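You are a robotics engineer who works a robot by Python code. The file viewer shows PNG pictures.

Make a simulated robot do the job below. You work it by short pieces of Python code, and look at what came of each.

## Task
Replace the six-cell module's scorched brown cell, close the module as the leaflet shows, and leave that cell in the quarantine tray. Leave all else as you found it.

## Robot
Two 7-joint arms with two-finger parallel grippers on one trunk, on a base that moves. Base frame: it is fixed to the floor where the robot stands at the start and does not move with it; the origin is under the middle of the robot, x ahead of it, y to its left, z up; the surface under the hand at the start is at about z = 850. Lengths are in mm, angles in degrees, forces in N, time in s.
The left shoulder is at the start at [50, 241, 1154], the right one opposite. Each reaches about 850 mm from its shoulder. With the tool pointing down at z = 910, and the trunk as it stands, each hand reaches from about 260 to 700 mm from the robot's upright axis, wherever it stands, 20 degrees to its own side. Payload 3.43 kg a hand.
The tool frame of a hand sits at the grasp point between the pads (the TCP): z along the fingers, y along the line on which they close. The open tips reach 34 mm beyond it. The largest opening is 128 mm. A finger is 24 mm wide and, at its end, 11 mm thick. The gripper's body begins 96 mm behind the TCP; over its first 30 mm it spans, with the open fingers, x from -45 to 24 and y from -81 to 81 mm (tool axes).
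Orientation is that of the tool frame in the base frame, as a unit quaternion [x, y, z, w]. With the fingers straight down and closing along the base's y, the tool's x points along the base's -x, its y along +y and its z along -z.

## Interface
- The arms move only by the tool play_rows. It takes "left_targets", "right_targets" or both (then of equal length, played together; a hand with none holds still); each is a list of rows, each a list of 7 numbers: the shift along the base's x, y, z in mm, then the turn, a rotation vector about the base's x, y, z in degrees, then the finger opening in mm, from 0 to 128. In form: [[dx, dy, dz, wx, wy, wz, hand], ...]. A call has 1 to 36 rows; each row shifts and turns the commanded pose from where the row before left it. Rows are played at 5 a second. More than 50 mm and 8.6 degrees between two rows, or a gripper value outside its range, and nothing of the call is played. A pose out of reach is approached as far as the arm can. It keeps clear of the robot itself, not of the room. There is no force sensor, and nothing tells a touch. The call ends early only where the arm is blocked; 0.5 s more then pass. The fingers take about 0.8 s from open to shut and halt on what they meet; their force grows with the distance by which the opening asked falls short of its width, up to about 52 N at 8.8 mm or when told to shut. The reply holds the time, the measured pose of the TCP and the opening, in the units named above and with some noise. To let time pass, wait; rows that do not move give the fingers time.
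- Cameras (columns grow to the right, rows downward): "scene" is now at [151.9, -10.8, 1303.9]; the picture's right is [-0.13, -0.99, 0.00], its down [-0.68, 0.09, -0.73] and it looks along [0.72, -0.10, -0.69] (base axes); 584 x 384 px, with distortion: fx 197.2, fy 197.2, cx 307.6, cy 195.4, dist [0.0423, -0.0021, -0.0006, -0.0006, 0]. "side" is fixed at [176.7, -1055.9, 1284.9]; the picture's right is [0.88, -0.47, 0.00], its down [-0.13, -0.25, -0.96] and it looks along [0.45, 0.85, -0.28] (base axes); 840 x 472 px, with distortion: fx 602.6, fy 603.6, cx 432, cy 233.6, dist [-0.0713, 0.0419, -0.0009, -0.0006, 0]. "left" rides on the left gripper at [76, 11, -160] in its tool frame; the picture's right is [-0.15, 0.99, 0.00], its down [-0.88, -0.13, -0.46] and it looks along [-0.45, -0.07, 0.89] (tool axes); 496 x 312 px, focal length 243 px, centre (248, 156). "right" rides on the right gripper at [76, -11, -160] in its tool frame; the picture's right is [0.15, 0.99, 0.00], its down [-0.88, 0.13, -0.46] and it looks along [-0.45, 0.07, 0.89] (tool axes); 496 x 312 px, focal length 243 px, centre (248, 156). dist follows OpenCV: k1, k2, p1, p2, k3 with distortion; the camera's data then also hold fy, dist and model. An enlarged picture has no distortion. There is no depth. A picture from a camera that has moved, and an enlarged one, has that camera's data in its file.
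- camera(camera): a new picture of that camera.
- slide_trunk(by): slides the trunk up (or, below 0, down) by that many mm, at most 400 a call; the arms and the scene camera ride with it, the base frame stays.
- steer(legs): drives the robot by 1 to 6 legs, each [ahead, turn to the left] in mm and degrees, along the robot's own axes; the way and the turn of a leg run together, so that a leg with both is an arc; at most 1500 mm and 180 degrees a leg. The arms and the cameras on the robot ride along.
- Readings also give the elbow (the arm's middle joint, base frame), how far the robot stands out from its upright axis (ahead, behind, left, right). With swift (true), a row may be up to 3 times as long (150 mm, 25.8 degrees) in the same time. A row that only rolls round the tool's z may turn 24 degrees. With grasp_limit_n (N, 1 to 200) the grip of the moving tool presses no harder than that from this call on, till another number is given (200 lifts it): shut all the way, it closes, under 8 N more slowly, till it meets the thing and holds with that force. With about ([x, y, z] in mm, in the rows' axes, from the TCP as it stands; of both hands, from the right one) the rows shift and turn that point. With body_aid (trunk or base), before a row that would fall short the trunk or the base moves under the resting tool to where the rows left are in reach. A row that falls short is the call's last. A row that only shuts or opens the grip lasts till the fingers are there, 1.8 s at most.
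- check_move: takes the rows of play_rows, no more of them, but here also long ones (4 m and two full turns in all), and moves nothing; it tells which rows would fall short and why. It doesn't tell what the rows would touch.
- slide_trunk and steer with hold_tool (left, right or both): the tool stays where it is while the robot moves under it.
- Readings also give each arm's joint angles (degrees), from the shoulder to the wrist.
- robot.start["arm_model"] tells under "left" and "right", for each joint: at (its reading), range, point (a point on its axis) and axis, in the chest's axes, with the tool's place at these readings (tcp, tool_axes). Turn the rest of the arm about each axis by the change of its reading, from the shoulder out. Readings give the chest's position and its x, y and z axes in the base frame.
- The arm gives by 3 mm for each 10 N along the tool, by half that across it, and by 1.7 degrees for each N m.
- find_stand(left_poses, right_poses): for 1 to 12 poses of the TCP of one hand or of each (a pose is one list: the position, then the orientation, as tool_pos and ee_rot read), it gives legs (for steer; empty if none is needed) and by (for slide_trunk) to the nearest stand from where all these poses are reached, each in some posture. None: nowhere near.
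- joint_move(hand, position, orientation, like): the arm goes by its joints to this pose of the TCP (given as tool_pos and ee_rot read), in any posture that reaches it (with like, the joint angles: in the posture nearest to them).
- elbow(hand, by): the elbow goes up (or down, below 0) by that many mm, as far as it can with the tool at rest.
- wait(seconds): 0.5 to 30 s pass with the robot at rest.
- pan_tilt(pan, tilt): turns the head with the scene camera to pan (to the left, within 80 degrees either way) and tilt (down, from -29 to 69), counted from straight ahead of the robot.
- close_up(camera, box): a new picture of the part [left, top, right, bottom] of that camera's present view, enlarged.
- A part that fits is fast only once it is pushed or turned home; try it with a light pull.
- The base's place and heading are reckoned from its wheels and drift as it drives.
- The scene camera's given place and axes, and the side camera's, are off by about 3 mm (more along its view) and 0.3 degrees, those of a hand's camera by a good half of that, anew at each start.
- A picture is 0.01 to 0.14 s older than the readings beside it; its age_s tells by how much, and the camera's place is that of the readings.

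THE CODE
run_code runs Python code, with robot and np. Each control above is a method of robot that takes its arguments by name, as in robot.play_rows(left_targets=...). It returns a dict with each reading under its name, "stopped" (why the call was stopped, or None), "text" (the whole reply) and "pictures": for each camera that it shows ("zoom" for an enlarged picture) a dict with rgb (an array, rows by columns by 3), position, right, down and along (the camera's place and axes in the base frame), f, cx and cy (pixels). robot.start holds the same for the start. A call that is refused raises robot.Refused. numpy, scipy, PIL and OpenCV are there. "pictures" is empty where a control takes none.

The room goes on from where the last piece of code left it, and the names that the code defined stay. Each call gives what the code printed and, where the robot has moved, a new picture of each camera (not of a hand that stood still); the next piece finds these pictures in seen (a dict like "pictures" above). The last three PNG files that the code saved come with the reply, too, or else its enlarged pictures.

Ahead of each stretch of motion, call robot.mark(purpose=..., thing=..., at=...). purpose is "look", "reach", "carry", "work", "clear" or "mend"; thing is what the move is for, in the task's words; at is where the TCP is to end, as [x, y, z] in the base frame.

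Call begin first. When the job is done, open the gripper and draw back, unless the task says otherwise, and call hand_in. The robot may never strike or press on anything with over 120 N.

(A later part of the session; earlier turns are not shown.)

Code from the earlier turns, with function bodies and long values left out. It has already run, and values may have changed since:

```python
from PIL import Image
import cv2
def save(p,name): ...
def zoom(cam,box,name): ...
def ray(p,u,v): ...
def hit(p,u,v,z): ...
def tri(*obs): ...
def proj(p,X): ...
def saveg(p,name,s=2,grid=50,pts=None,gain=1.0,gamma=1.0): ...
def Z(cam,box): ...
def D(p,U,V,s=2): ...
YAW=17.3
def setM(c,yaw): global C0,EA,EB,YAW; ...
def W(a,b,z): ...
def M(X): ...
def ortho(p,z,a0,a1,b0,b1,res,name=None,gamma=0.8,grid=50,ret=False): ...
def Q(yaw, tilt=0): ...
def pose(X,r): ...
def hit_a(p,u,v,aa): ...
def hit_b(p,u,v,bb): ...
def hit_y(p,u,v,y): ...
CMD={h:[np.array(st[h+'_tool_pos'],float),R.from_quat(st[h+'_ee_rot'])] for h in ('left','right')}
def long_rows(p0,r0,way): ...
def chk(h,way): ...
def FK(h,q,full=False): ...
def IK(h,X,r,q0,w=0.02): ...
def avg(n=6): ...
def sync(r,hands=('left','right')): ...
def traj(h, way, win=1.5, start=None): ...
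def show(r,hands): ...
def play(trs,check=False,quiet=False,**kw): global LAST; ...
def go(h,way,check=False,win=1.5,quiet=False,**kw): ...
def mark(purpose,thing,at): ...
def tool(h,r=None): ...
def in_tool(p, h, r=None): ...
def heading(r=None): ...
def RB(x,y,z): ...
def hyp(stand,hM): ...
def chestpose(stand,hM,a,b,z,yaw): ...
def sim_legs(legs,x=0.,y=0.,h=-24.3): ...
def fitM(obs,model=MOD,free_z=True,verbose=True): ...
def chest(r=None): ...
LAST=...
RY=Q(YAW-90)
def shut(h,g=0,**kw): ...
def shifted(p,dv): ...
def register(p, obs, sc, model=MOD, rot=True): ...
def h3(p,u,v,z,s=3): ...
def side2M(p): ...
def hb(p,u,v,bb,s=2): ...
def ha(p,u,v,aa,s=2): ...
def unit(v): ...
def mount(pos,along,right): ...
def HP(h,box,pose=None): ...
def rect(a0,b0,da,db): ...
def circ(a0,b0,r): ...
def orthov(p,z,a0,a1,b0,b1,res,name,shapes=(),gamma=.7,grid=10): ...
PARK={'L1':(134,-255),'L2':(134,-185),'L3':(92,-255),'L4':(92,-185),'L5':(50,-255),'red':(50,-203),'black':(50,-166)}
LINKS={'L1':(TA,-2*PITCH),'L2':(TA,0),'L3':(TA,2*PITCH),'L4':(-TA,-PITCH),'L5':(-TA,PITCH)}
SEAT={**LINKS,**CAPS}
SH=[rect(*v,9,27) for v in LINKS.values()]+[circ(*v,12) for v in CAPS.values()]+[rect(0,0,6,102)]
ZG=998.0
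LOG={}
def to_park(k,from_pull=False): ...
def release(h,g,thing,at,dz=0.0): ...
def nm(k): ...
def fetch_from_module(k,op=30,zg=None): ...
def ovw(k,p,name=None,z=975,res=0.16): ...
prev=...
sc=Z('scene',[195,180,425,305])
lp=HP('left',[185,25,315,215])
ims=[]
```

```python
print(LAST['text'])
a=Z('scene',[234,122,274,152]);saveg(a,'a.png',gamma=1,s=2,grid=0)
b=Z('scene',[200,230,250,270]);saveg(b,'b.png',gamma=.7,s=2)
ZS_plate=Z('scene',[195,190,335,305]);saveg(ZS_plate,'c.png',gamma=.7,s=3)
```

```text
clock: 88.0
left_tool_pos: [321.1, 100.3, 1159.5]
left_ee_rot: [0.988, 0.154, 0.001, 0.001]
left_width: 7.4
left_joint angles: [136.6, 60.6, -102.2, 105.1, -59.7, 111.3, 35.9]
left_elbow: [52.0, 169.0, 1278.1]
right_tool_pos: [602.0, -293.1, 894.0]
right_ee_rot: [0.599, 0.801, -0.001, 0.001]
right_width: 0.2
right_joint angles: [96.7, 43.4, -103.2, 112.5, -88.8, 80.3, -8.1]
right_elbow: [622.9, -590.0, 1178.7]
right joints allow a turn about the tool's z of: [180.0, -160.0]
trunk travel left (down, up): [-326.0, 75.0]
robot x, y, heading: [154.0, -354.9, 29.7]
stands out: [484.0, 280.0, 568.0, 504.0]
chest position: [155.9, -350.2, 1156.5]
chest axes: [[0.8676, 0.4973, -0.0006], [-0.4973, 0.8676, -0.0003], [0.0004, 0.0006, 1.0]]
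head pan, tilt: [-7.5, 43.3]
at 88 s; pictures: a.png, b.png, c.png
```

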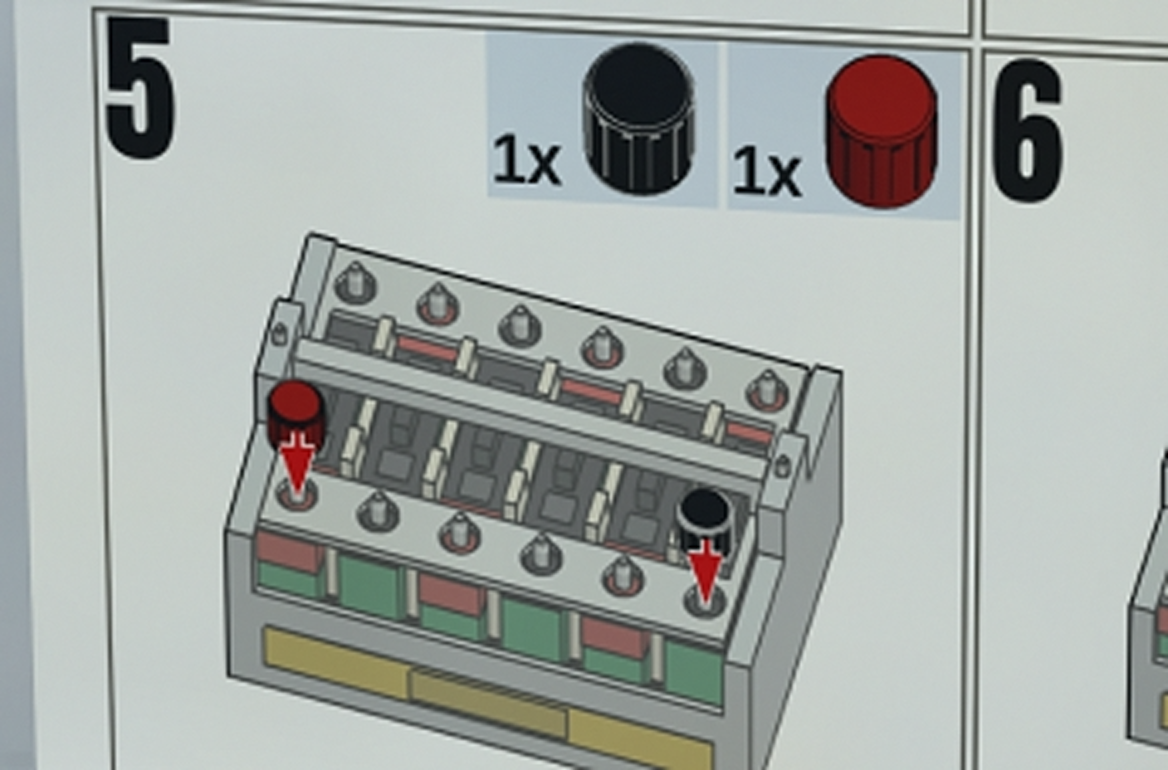

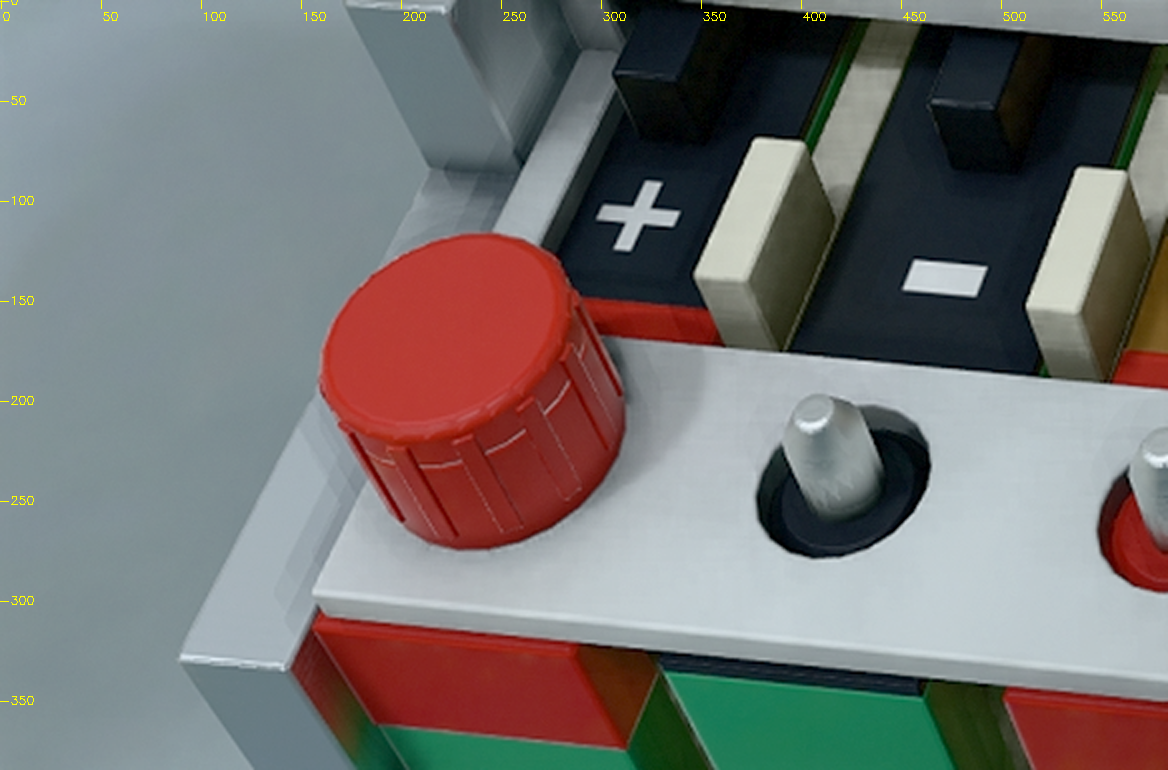

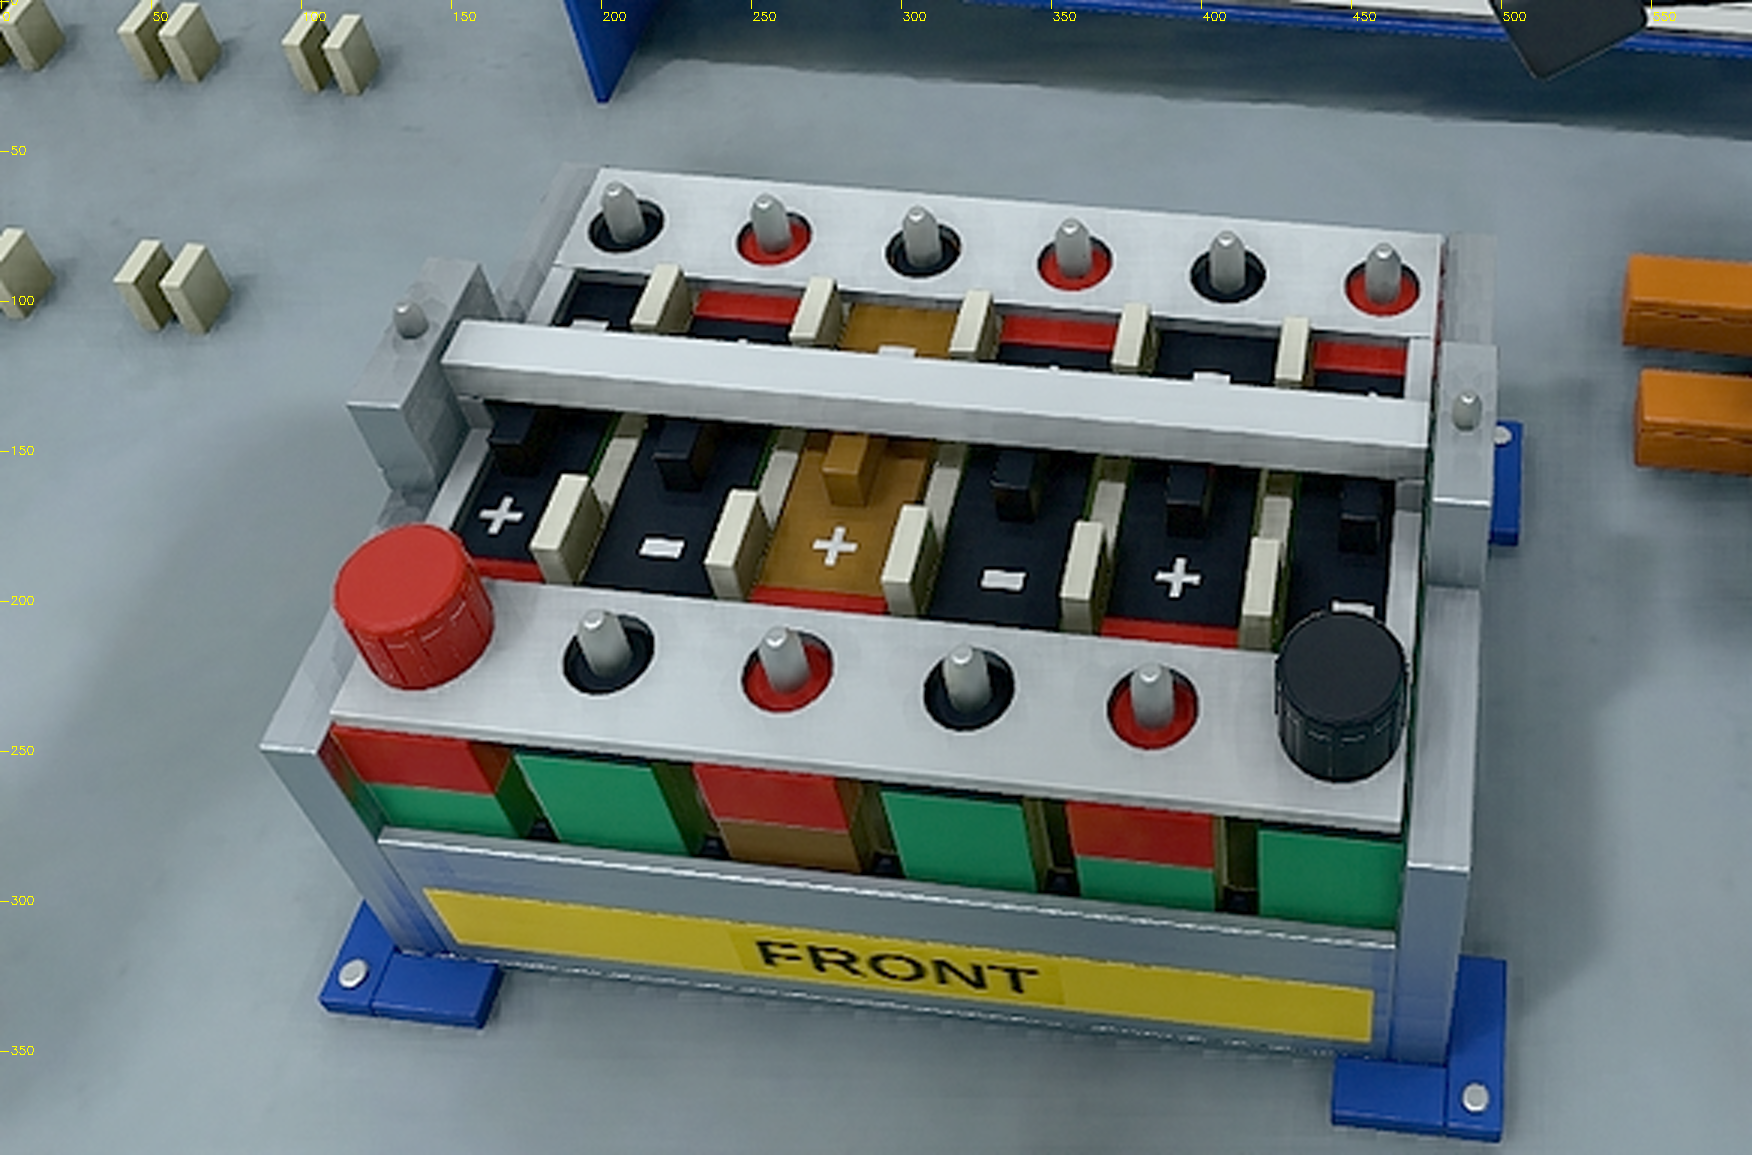

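```python
ZC=990.0
k='red'
mark('mend','red terminal cap',W(*SEAT[k],ZC))
ca,cb,cz=M(CMD['right'][0]);sa,sb=SEAT[k];t=(-150-cb)/(sb-cb)
way=[(W(ca,cb,940),RY,10,30),(W(ca+(sa-ca)*t,-150,1036),RY,36,45),(W(sa,sb,1034),RY,36,45),(W(sa,sb,1012),RY,36,16),(W(sa,sb,ZC),RY,36,9)]
go('right',way,win=1.3)
shut('right')
p0=HP('right',[200,70,300,170]);LOG[k,'grip']=(HP('right',[100,0,400,220]),LAST);s0=Z('scene',[195,225,245,275])
go('right',[(W(sa,sb,ZC+8),RY,0,5)],win=0.5)
p1=HP('right',[200,70,300,170]);s1=Z('scene',[195,225,245,275])
def side_by_side(ps,name,s=1.5,gamma=.7):
    im=np.hstack([np.asarray(p['rgb']) for p in ps]);im=(255*(im/255.)**gamma).astype('uint8')
    Image.fromarray(cv2.resize(im,None,fx=s,fy=s,interpolation=cv2.INTER_CUBIC)).save(name)
side_by_side([p0,p1],'a.png',1.8);side_by_side([s0,s1],'b.png',1.6)
```

```text
t 91.4 right M [-53.07  89.62 988.9 ] err(a,b,z) [ 1.93  0.37 -1.1 ] rot(a,b,z) [ 0.11  0.23 -0.09] w 35.8 q [106. -11. -95.  75. -73.  86.   8.] trunk 1155.1 stopped None
t 92.4 right M [-55.45  88.96 990.5 ] err(a,b,z) [-0.45 -0.29  0.5 ] rot(a,b,z) [0.21 0.3  0.16] w 22.0 q [106. -11. -95.  75. -72.  87.   8.] trunk 1155.1 stopped None
t 93.2 right M [-55.55  88.99 990.5 ] err(a,b,z) [-0.55 -0.26 -7.5 ] rot(a,b,z) [0.14 0.39 0.16] w 22.0 q [106. -11. -95.  75. -72.  87.   8.] trunk 1154.8 stopped None
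at 93 s; pictures: scene, right, side, a.png, b.png
```

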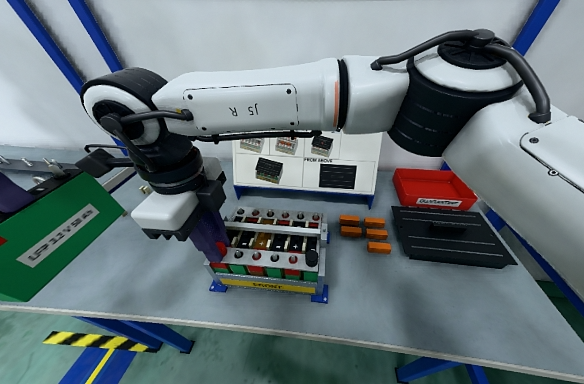

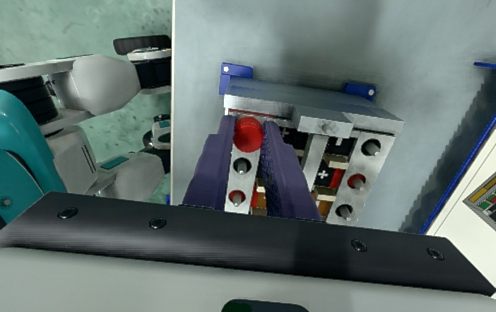

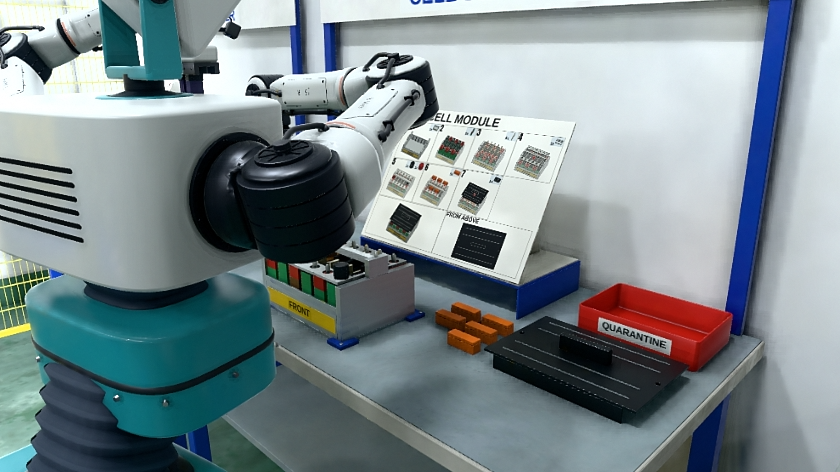

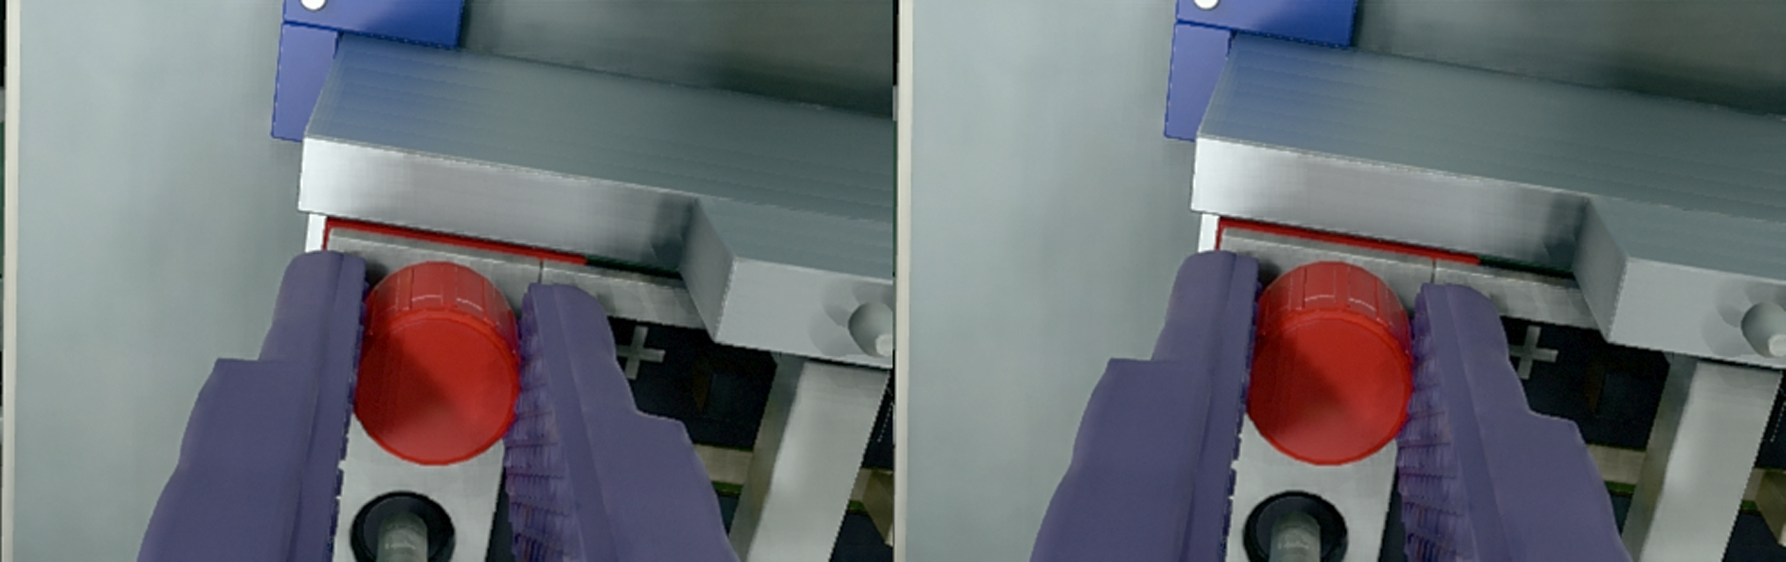

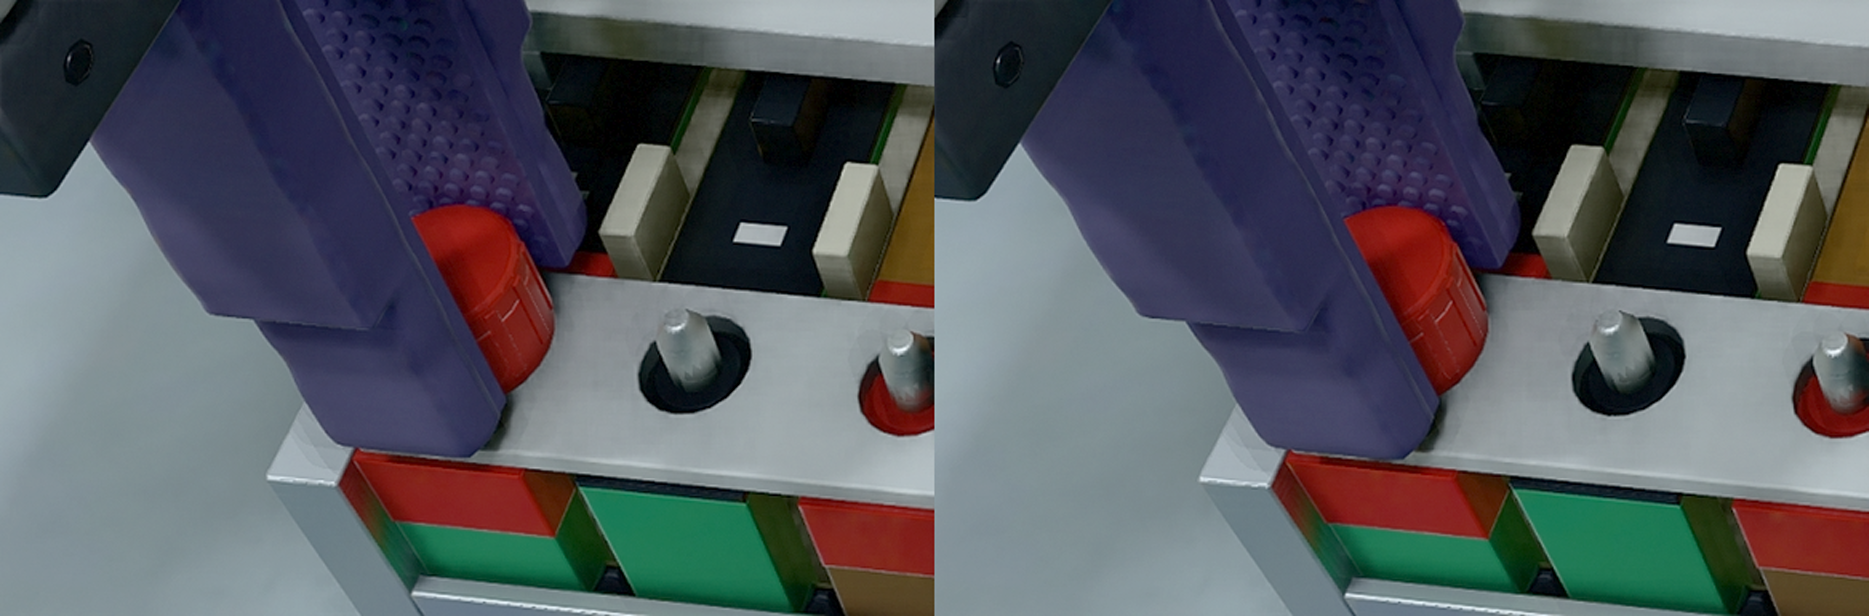

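```python
go('right',[(W(sa,sb,ZC+14),RY,0,4)],win=0.5)
p2=HP('right',[200,70,300,170]);s2=Z('scene',[195,225,245,275])
side_by_side([p0,p2],'a.png',1.8);side_by_side([s0,s2],'b.png',1.6)
```

```text
t 93.8 right M [-55.49  89.18 990.6 ] err(a,b,z) [ -0.49  -0.07 -13.4 ] rot(a,b,z) [-0.53  0.32  0.23] w 22.0 q [106. -11. -95.  75. -72.  87.   8.] trunk 1156.2 stopped None
at 94 s; pictures: scene, side, a.png, b.png
```

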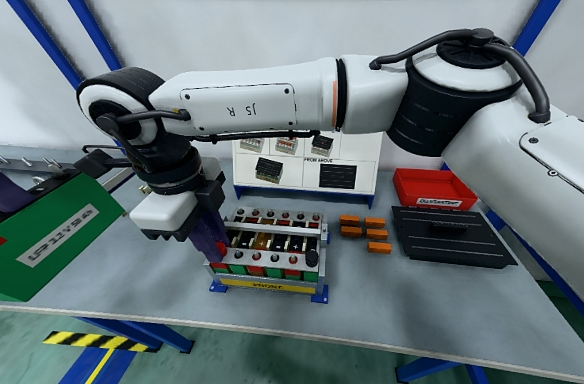

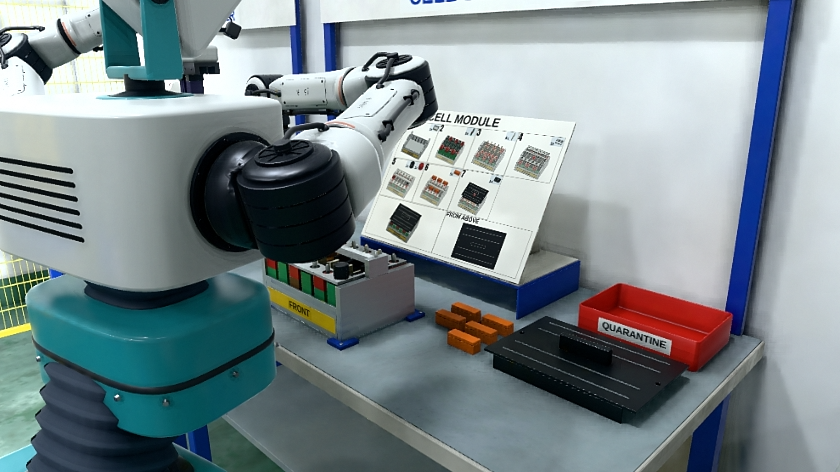

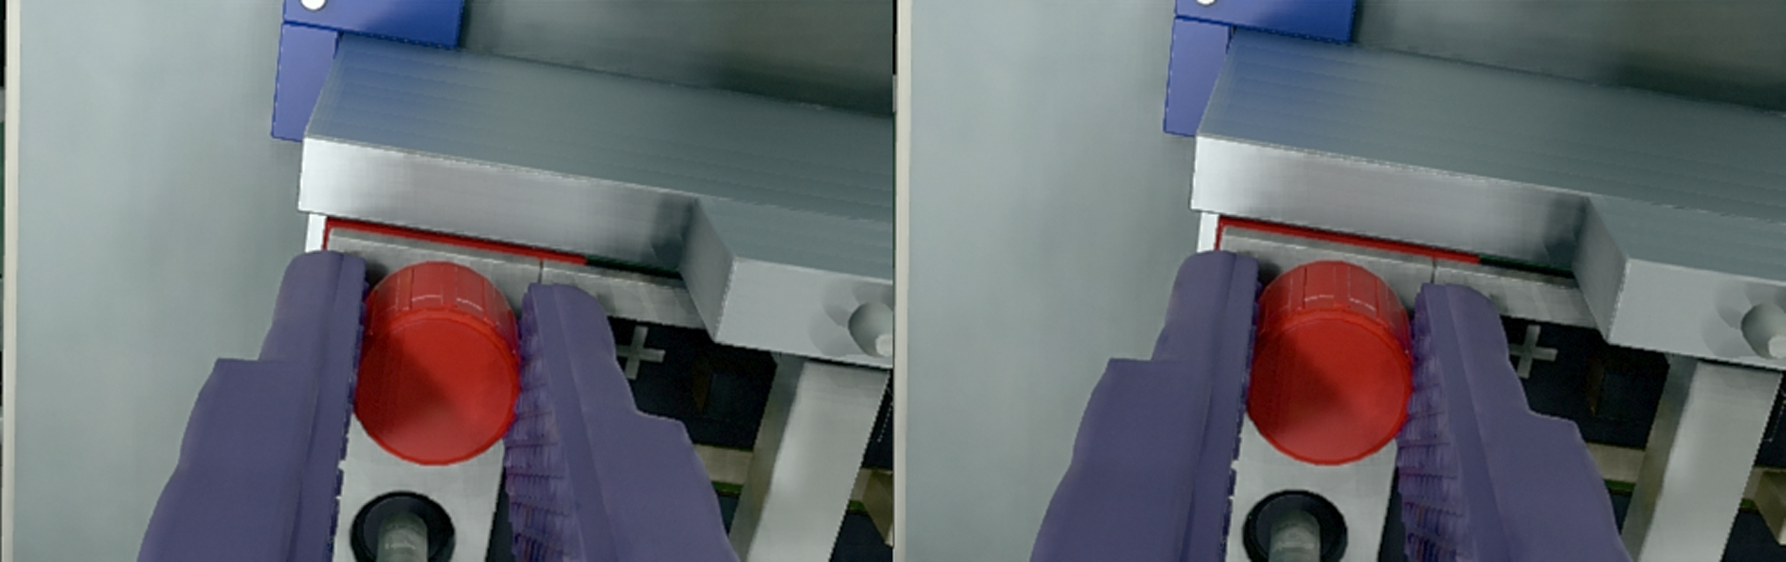

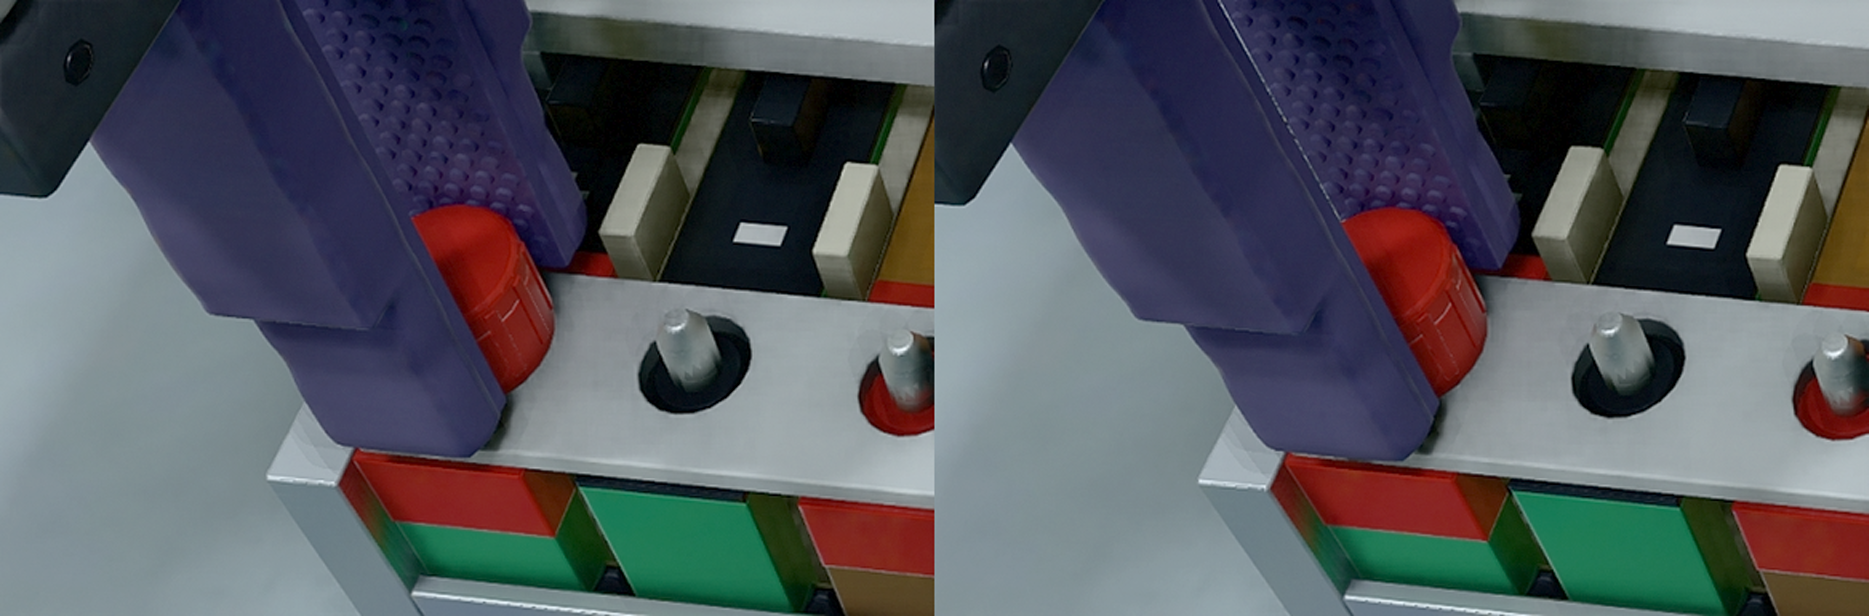

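```python
mark('work','red terminal cap',W(sa,sb,ZC+1))
go('right',[(W(sa,sb,ZC+1),RY,0,8),(W(sa,sb,ZC+1),Q(YAW-90+20),0,8,3)],win=0.5)
p3=HP('right',[200,70,300,170]);s3=Z('scene',[195,225,245,275])
side_by_side([p0,p3],'a.png',1.8);side_by_side([s0,s3],'b.png',1.6)
```

```text
t 95.4 right M [-55.61  89.12 990.7 ] err(a,b,z) [-0.61 -0.13 -0.3 ] rot(a,b,z) [-0.17  0.16 -0.1 ] w 22.0 q [105. -11. -93.  75. -74.  88. -11.] trunk 1157.3 stopped None
at 95 s; pictures: scene, right, side, a.png, b.png
```

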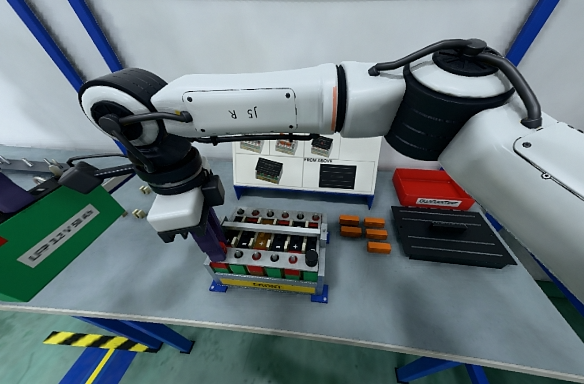

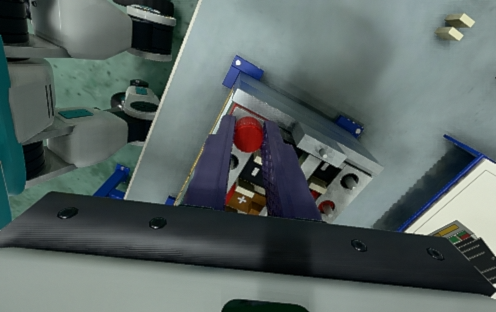

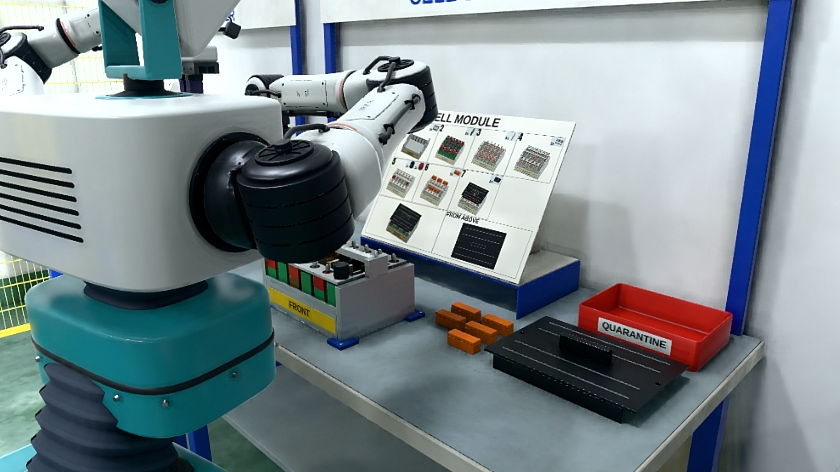

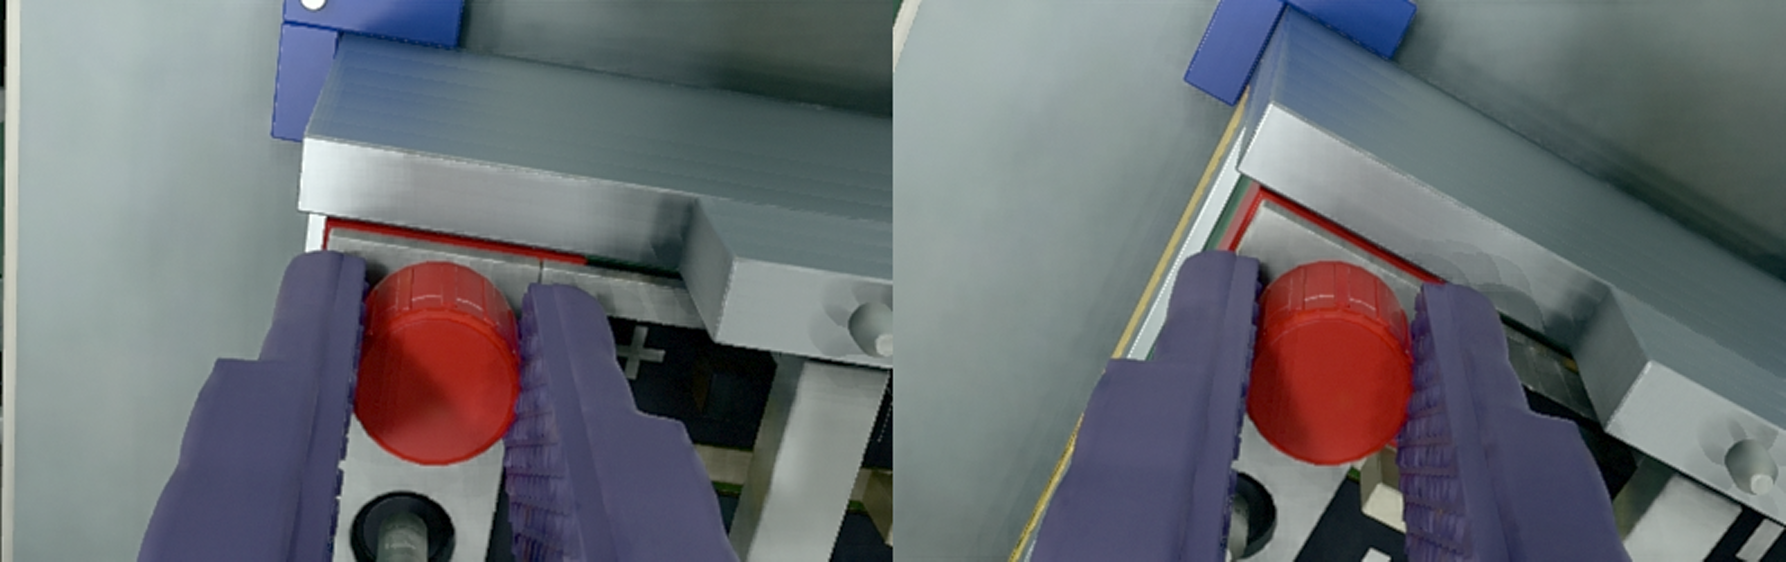

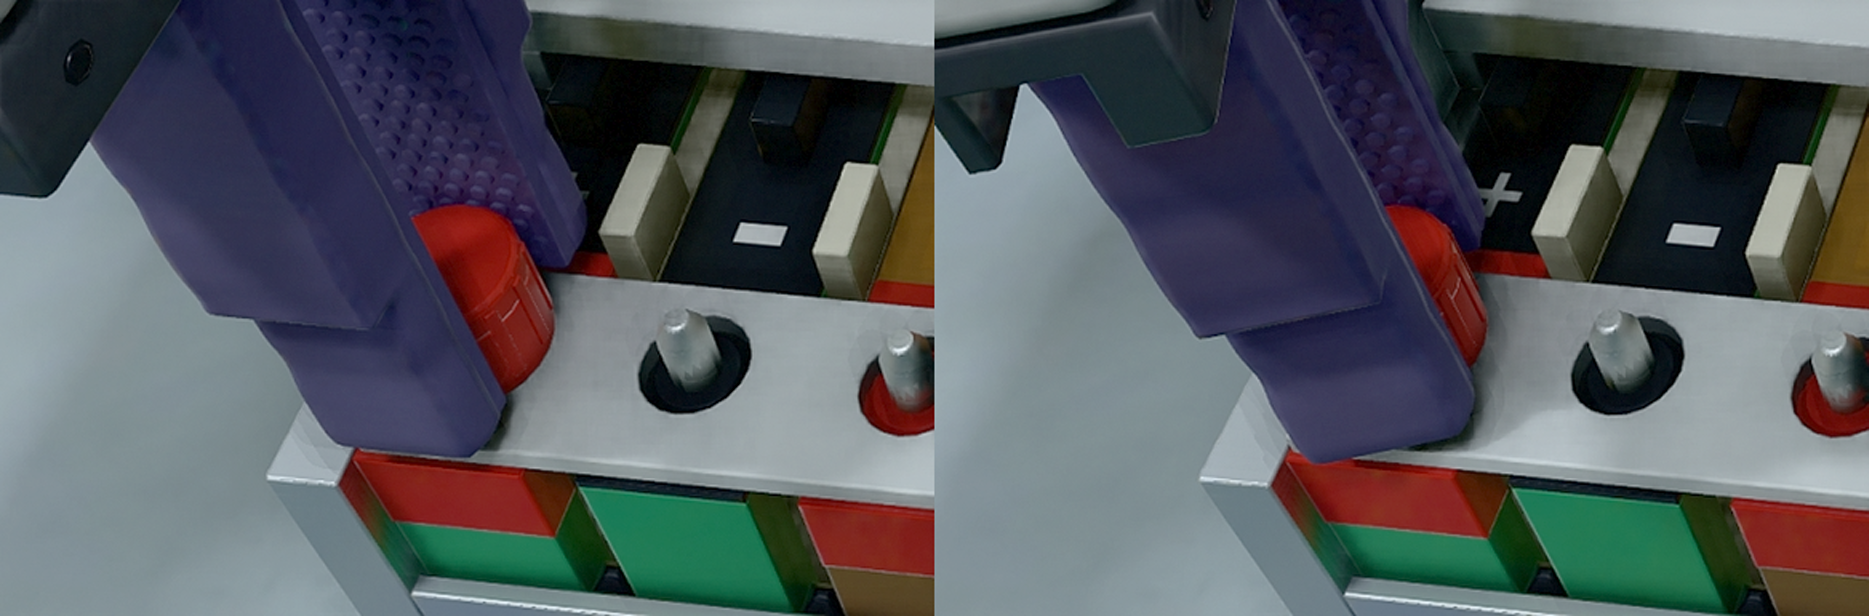

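```python
go('right',[(W(sa,sb,ZC+3.5),Q(YAW-90+30),0,8),(W(sa,sb,ZC+4),Q(YAW-90+60),0,8)],win=0.5)
p4=HP('right',[200,70,300,170]);s4=Z('scene',[195,225,245,275])
side_by_side([p0,p4],'a.png',1.8);side_by_side([s0,s4],'b.png',1.6)
```

```text
t 97.0 right M [-55.86  88.98 990.8 ] err(a,b,z) [-0.86 -0.27 -3.2 ] rot(a,b,z) [-0.17  0.2   0.1 ] w 22.0 q [103. -11. -91.  75. -77.  90. -51.] trunk 1157.3 stopped None
at 97 s; pictures: scene, right, side, a.png, b.png
```

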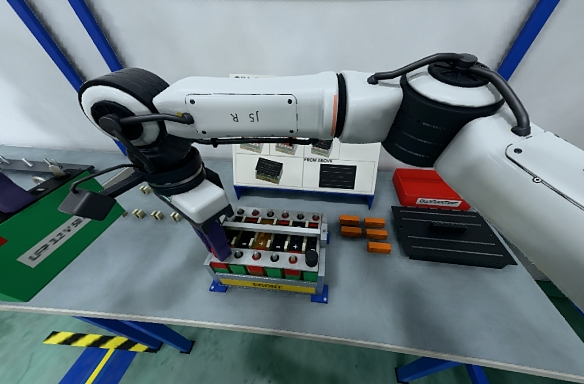

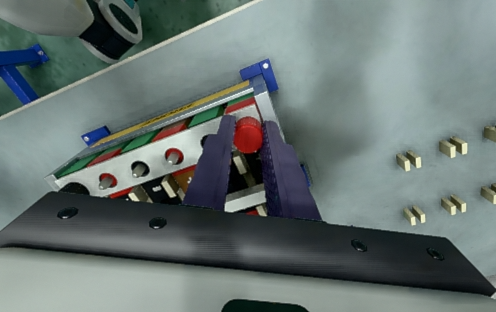

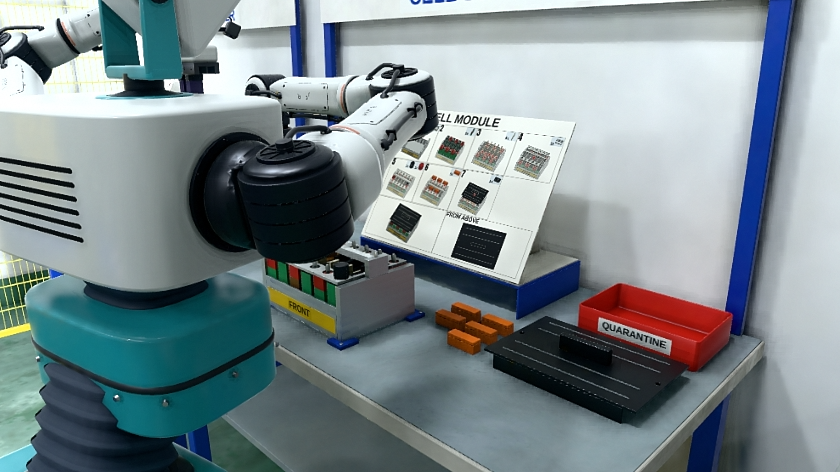

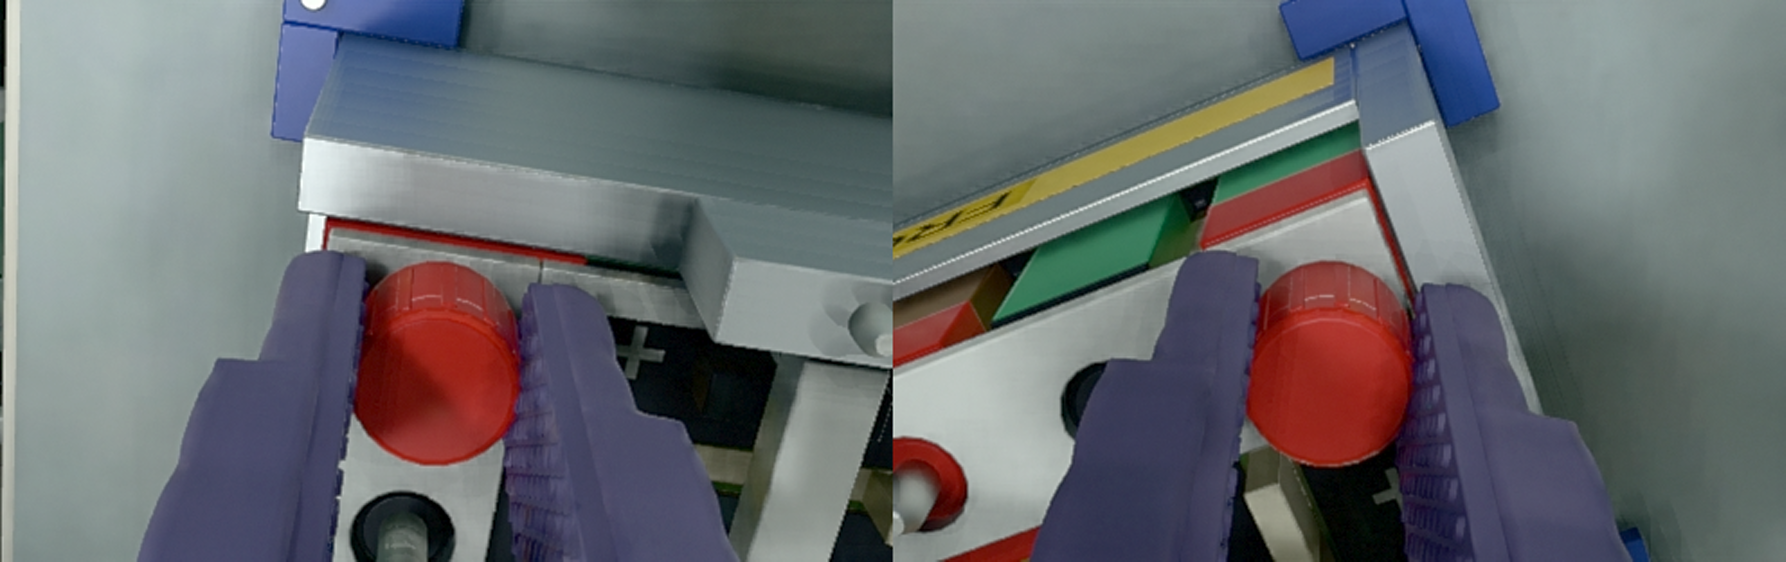

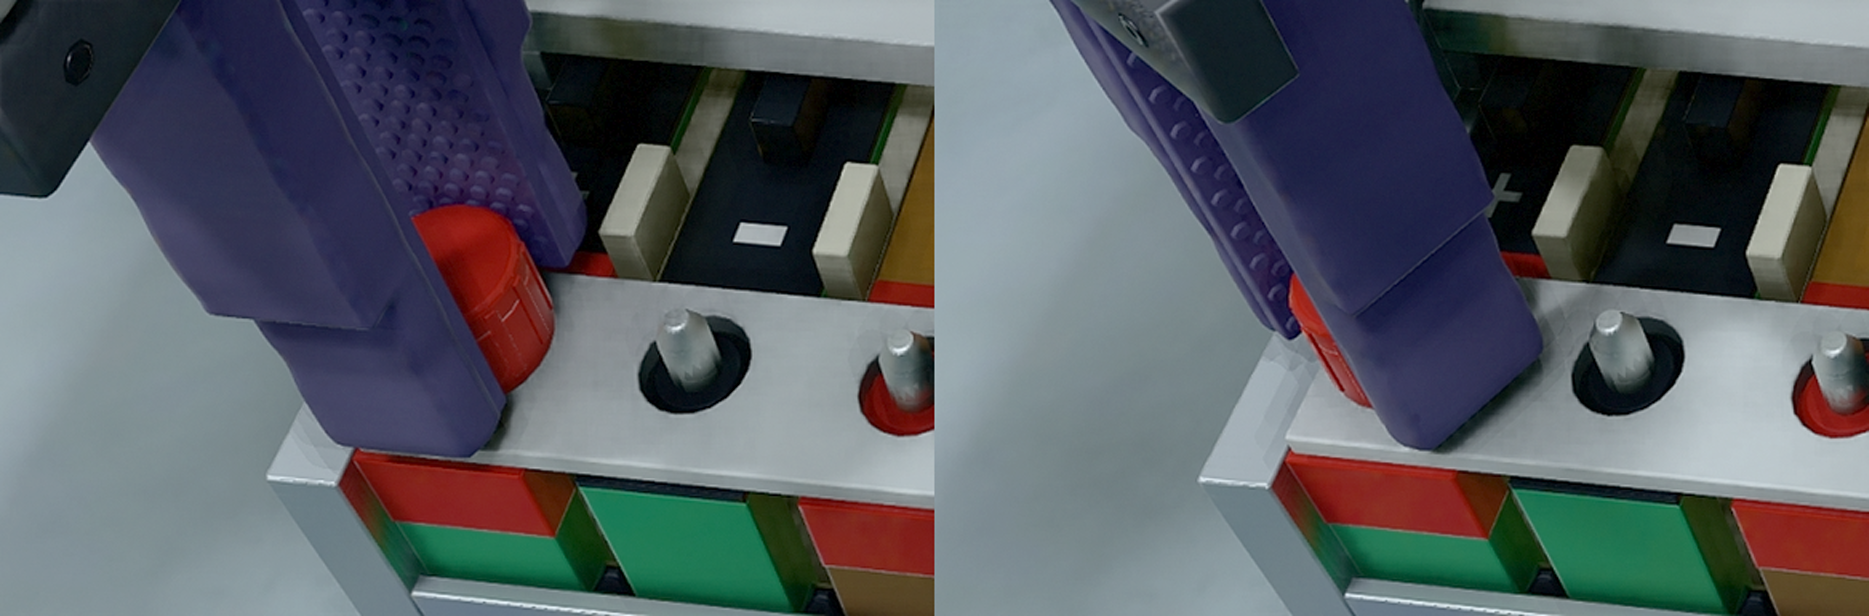

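```python
go('right',[(W(sa,sb,ZC+5),Q(YAW-90+100),0,8)],win=0.5)
p5=HP('right',[200,70,300,170]);s5=Z('scene',[195,225,245,275])
side_by_side([p0,p5],'a.png',1.8);side_by_side([s0,s5],'b.png',1.6);print(LAST['text'])
```

```text
t 98.5 right M [-55.85  88.66 991.  ] err(a,b,z) [-0.85 -0.59 -4.  ] rot(a,b,z) [-0.33  0.25  0.25] w 22.0 q [101. -11. -89.  75. -79.  92. -91.] trunk 1157.3 stopped None
clock: 98.5
left_tool_pos: [321.7, 100.9, 1160.0]
left_ee_rot: [0.988, 0.154, 0.001, 0.001]
left_width: 7.4
left_joint angles: [136.8, 60.4, -102.1, 104.8, -59.6, 111.4, 35.9]
left_elbow: [53.4, 170.2, 1279.0]
right_tool_pos: [422.7, -41.2, 991.0]
right_ee_rot: [-0.23, 0.973, -0.003, -0.002]
right_width: 22.0
right_joint angles: [100.8, -10.9, -88.8, 74.9, -79.3, 92.0, -90.6]
right_elbow: [538.2, -320.3, 1212.4]
right joints allow a turn about the tool's z of: [270.0, -80.0]
trunk travel left (down, up): [-326.0, 75.0]
robot x, y, heading: [154.0, -354.9, 29.7]
stands out: [465.0, 280.0, 568.0, 300.0]
chest position: [156.0, -349.7, 1157.3]
chest axes: [[0.8676, 0.4973, -0.0009], [-0.4973, 0.8676, -0.0005], [0.0006, 0.0009, 1.0]]
head pan, tilt: [-7.5, 43.3]
at 98 s; pictures: scene, right, side, a.png, b.png
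```

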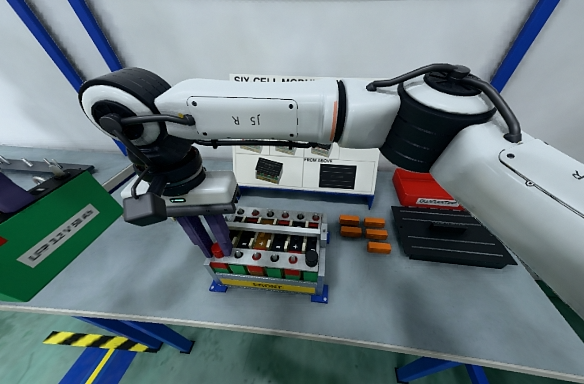

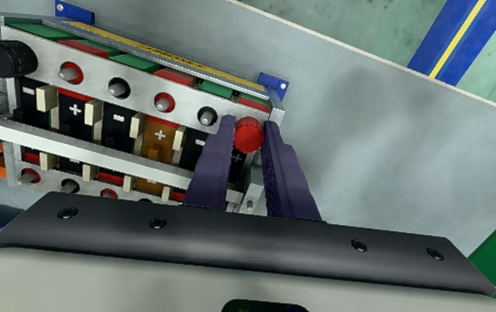

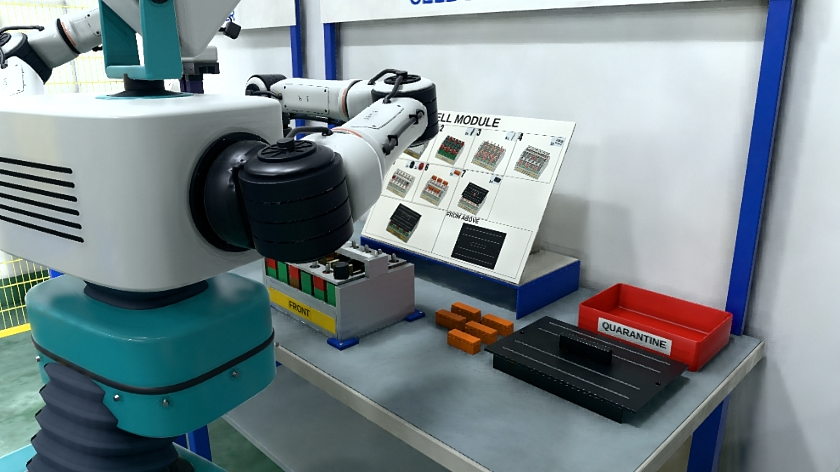

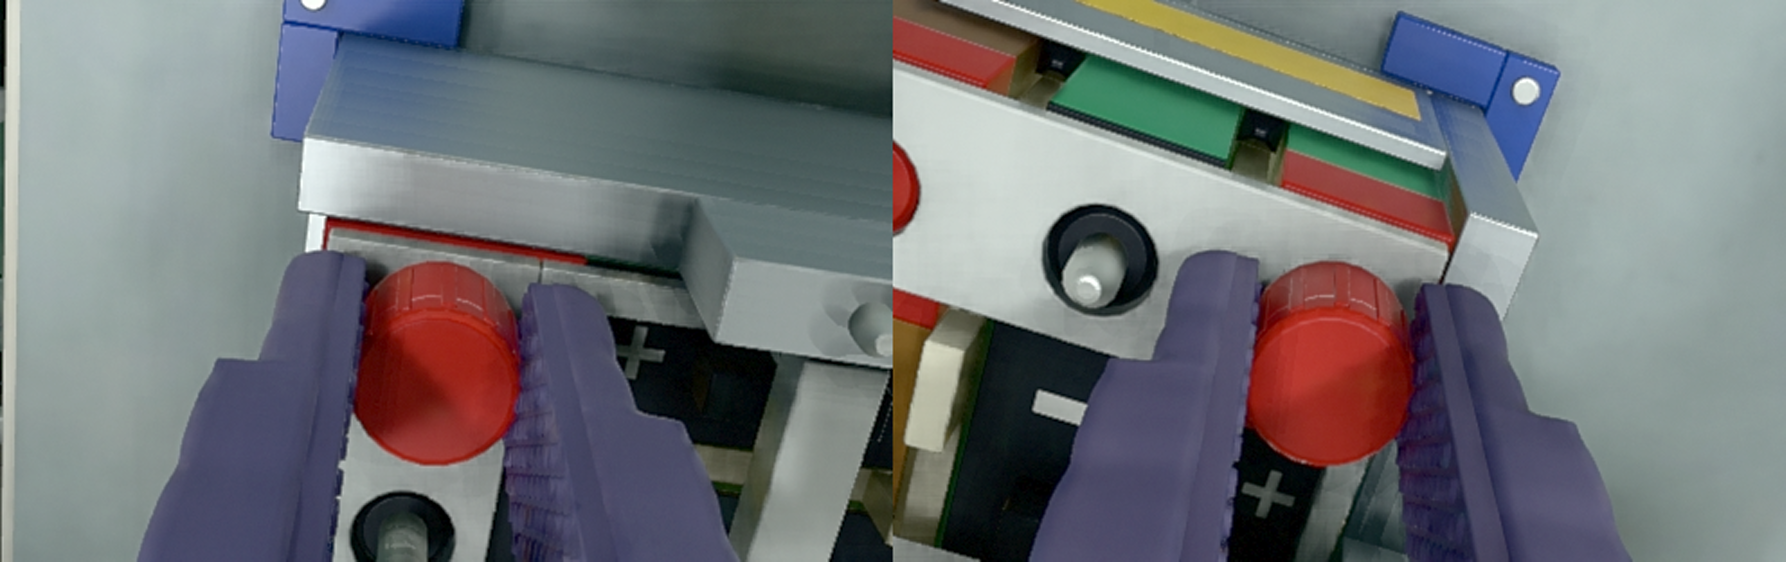

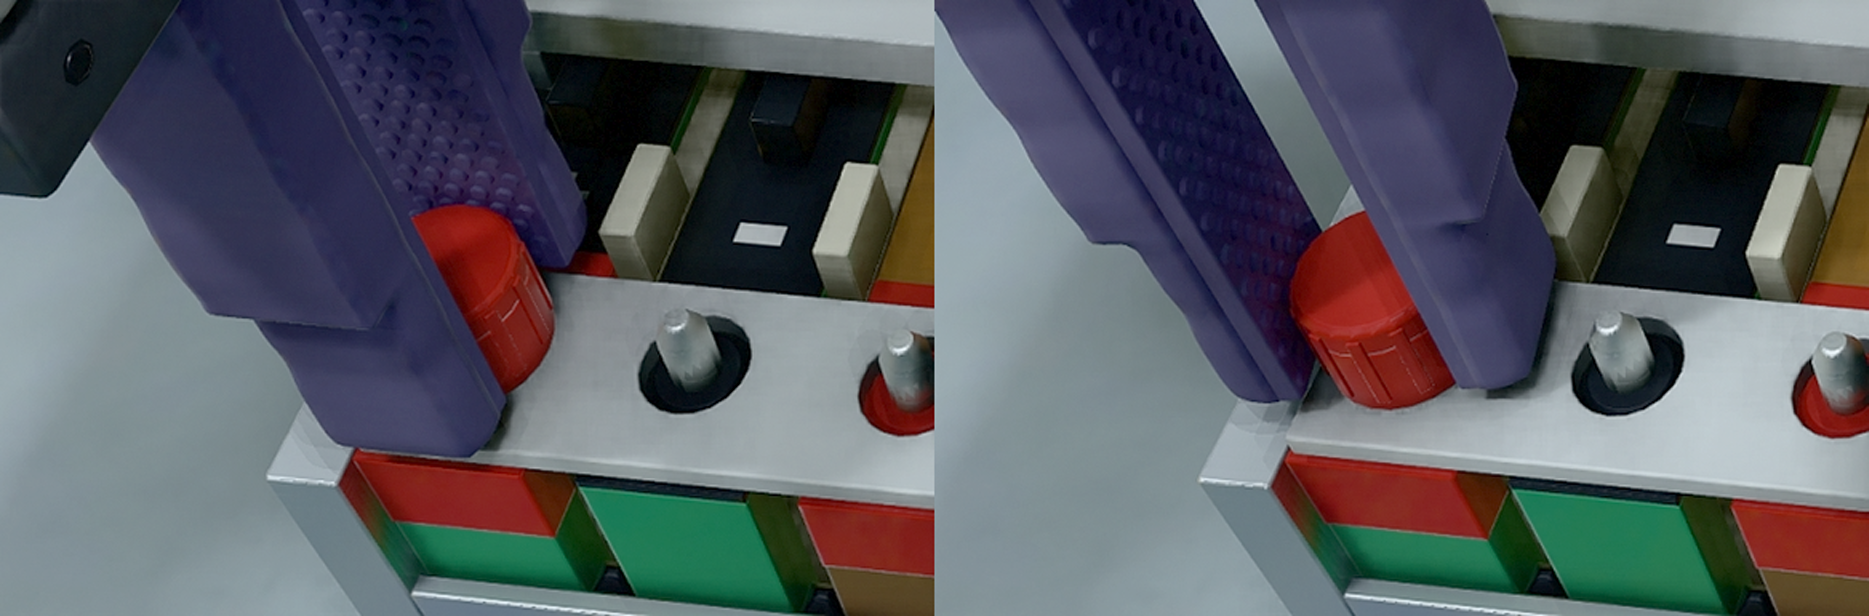

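```python
b2=Z('scene',[200,230,250,270])
saveg(b2,'a.png',gamma=.7,s=2);saveg(b,'b.png',gamma=.7,s=2)
c=Z('right',[228,108,268,138]);saveg(c,'c.png',gamma=.7,s=2)
```

```text
at 98 s; pictures: a.png, b.png, c.png
```

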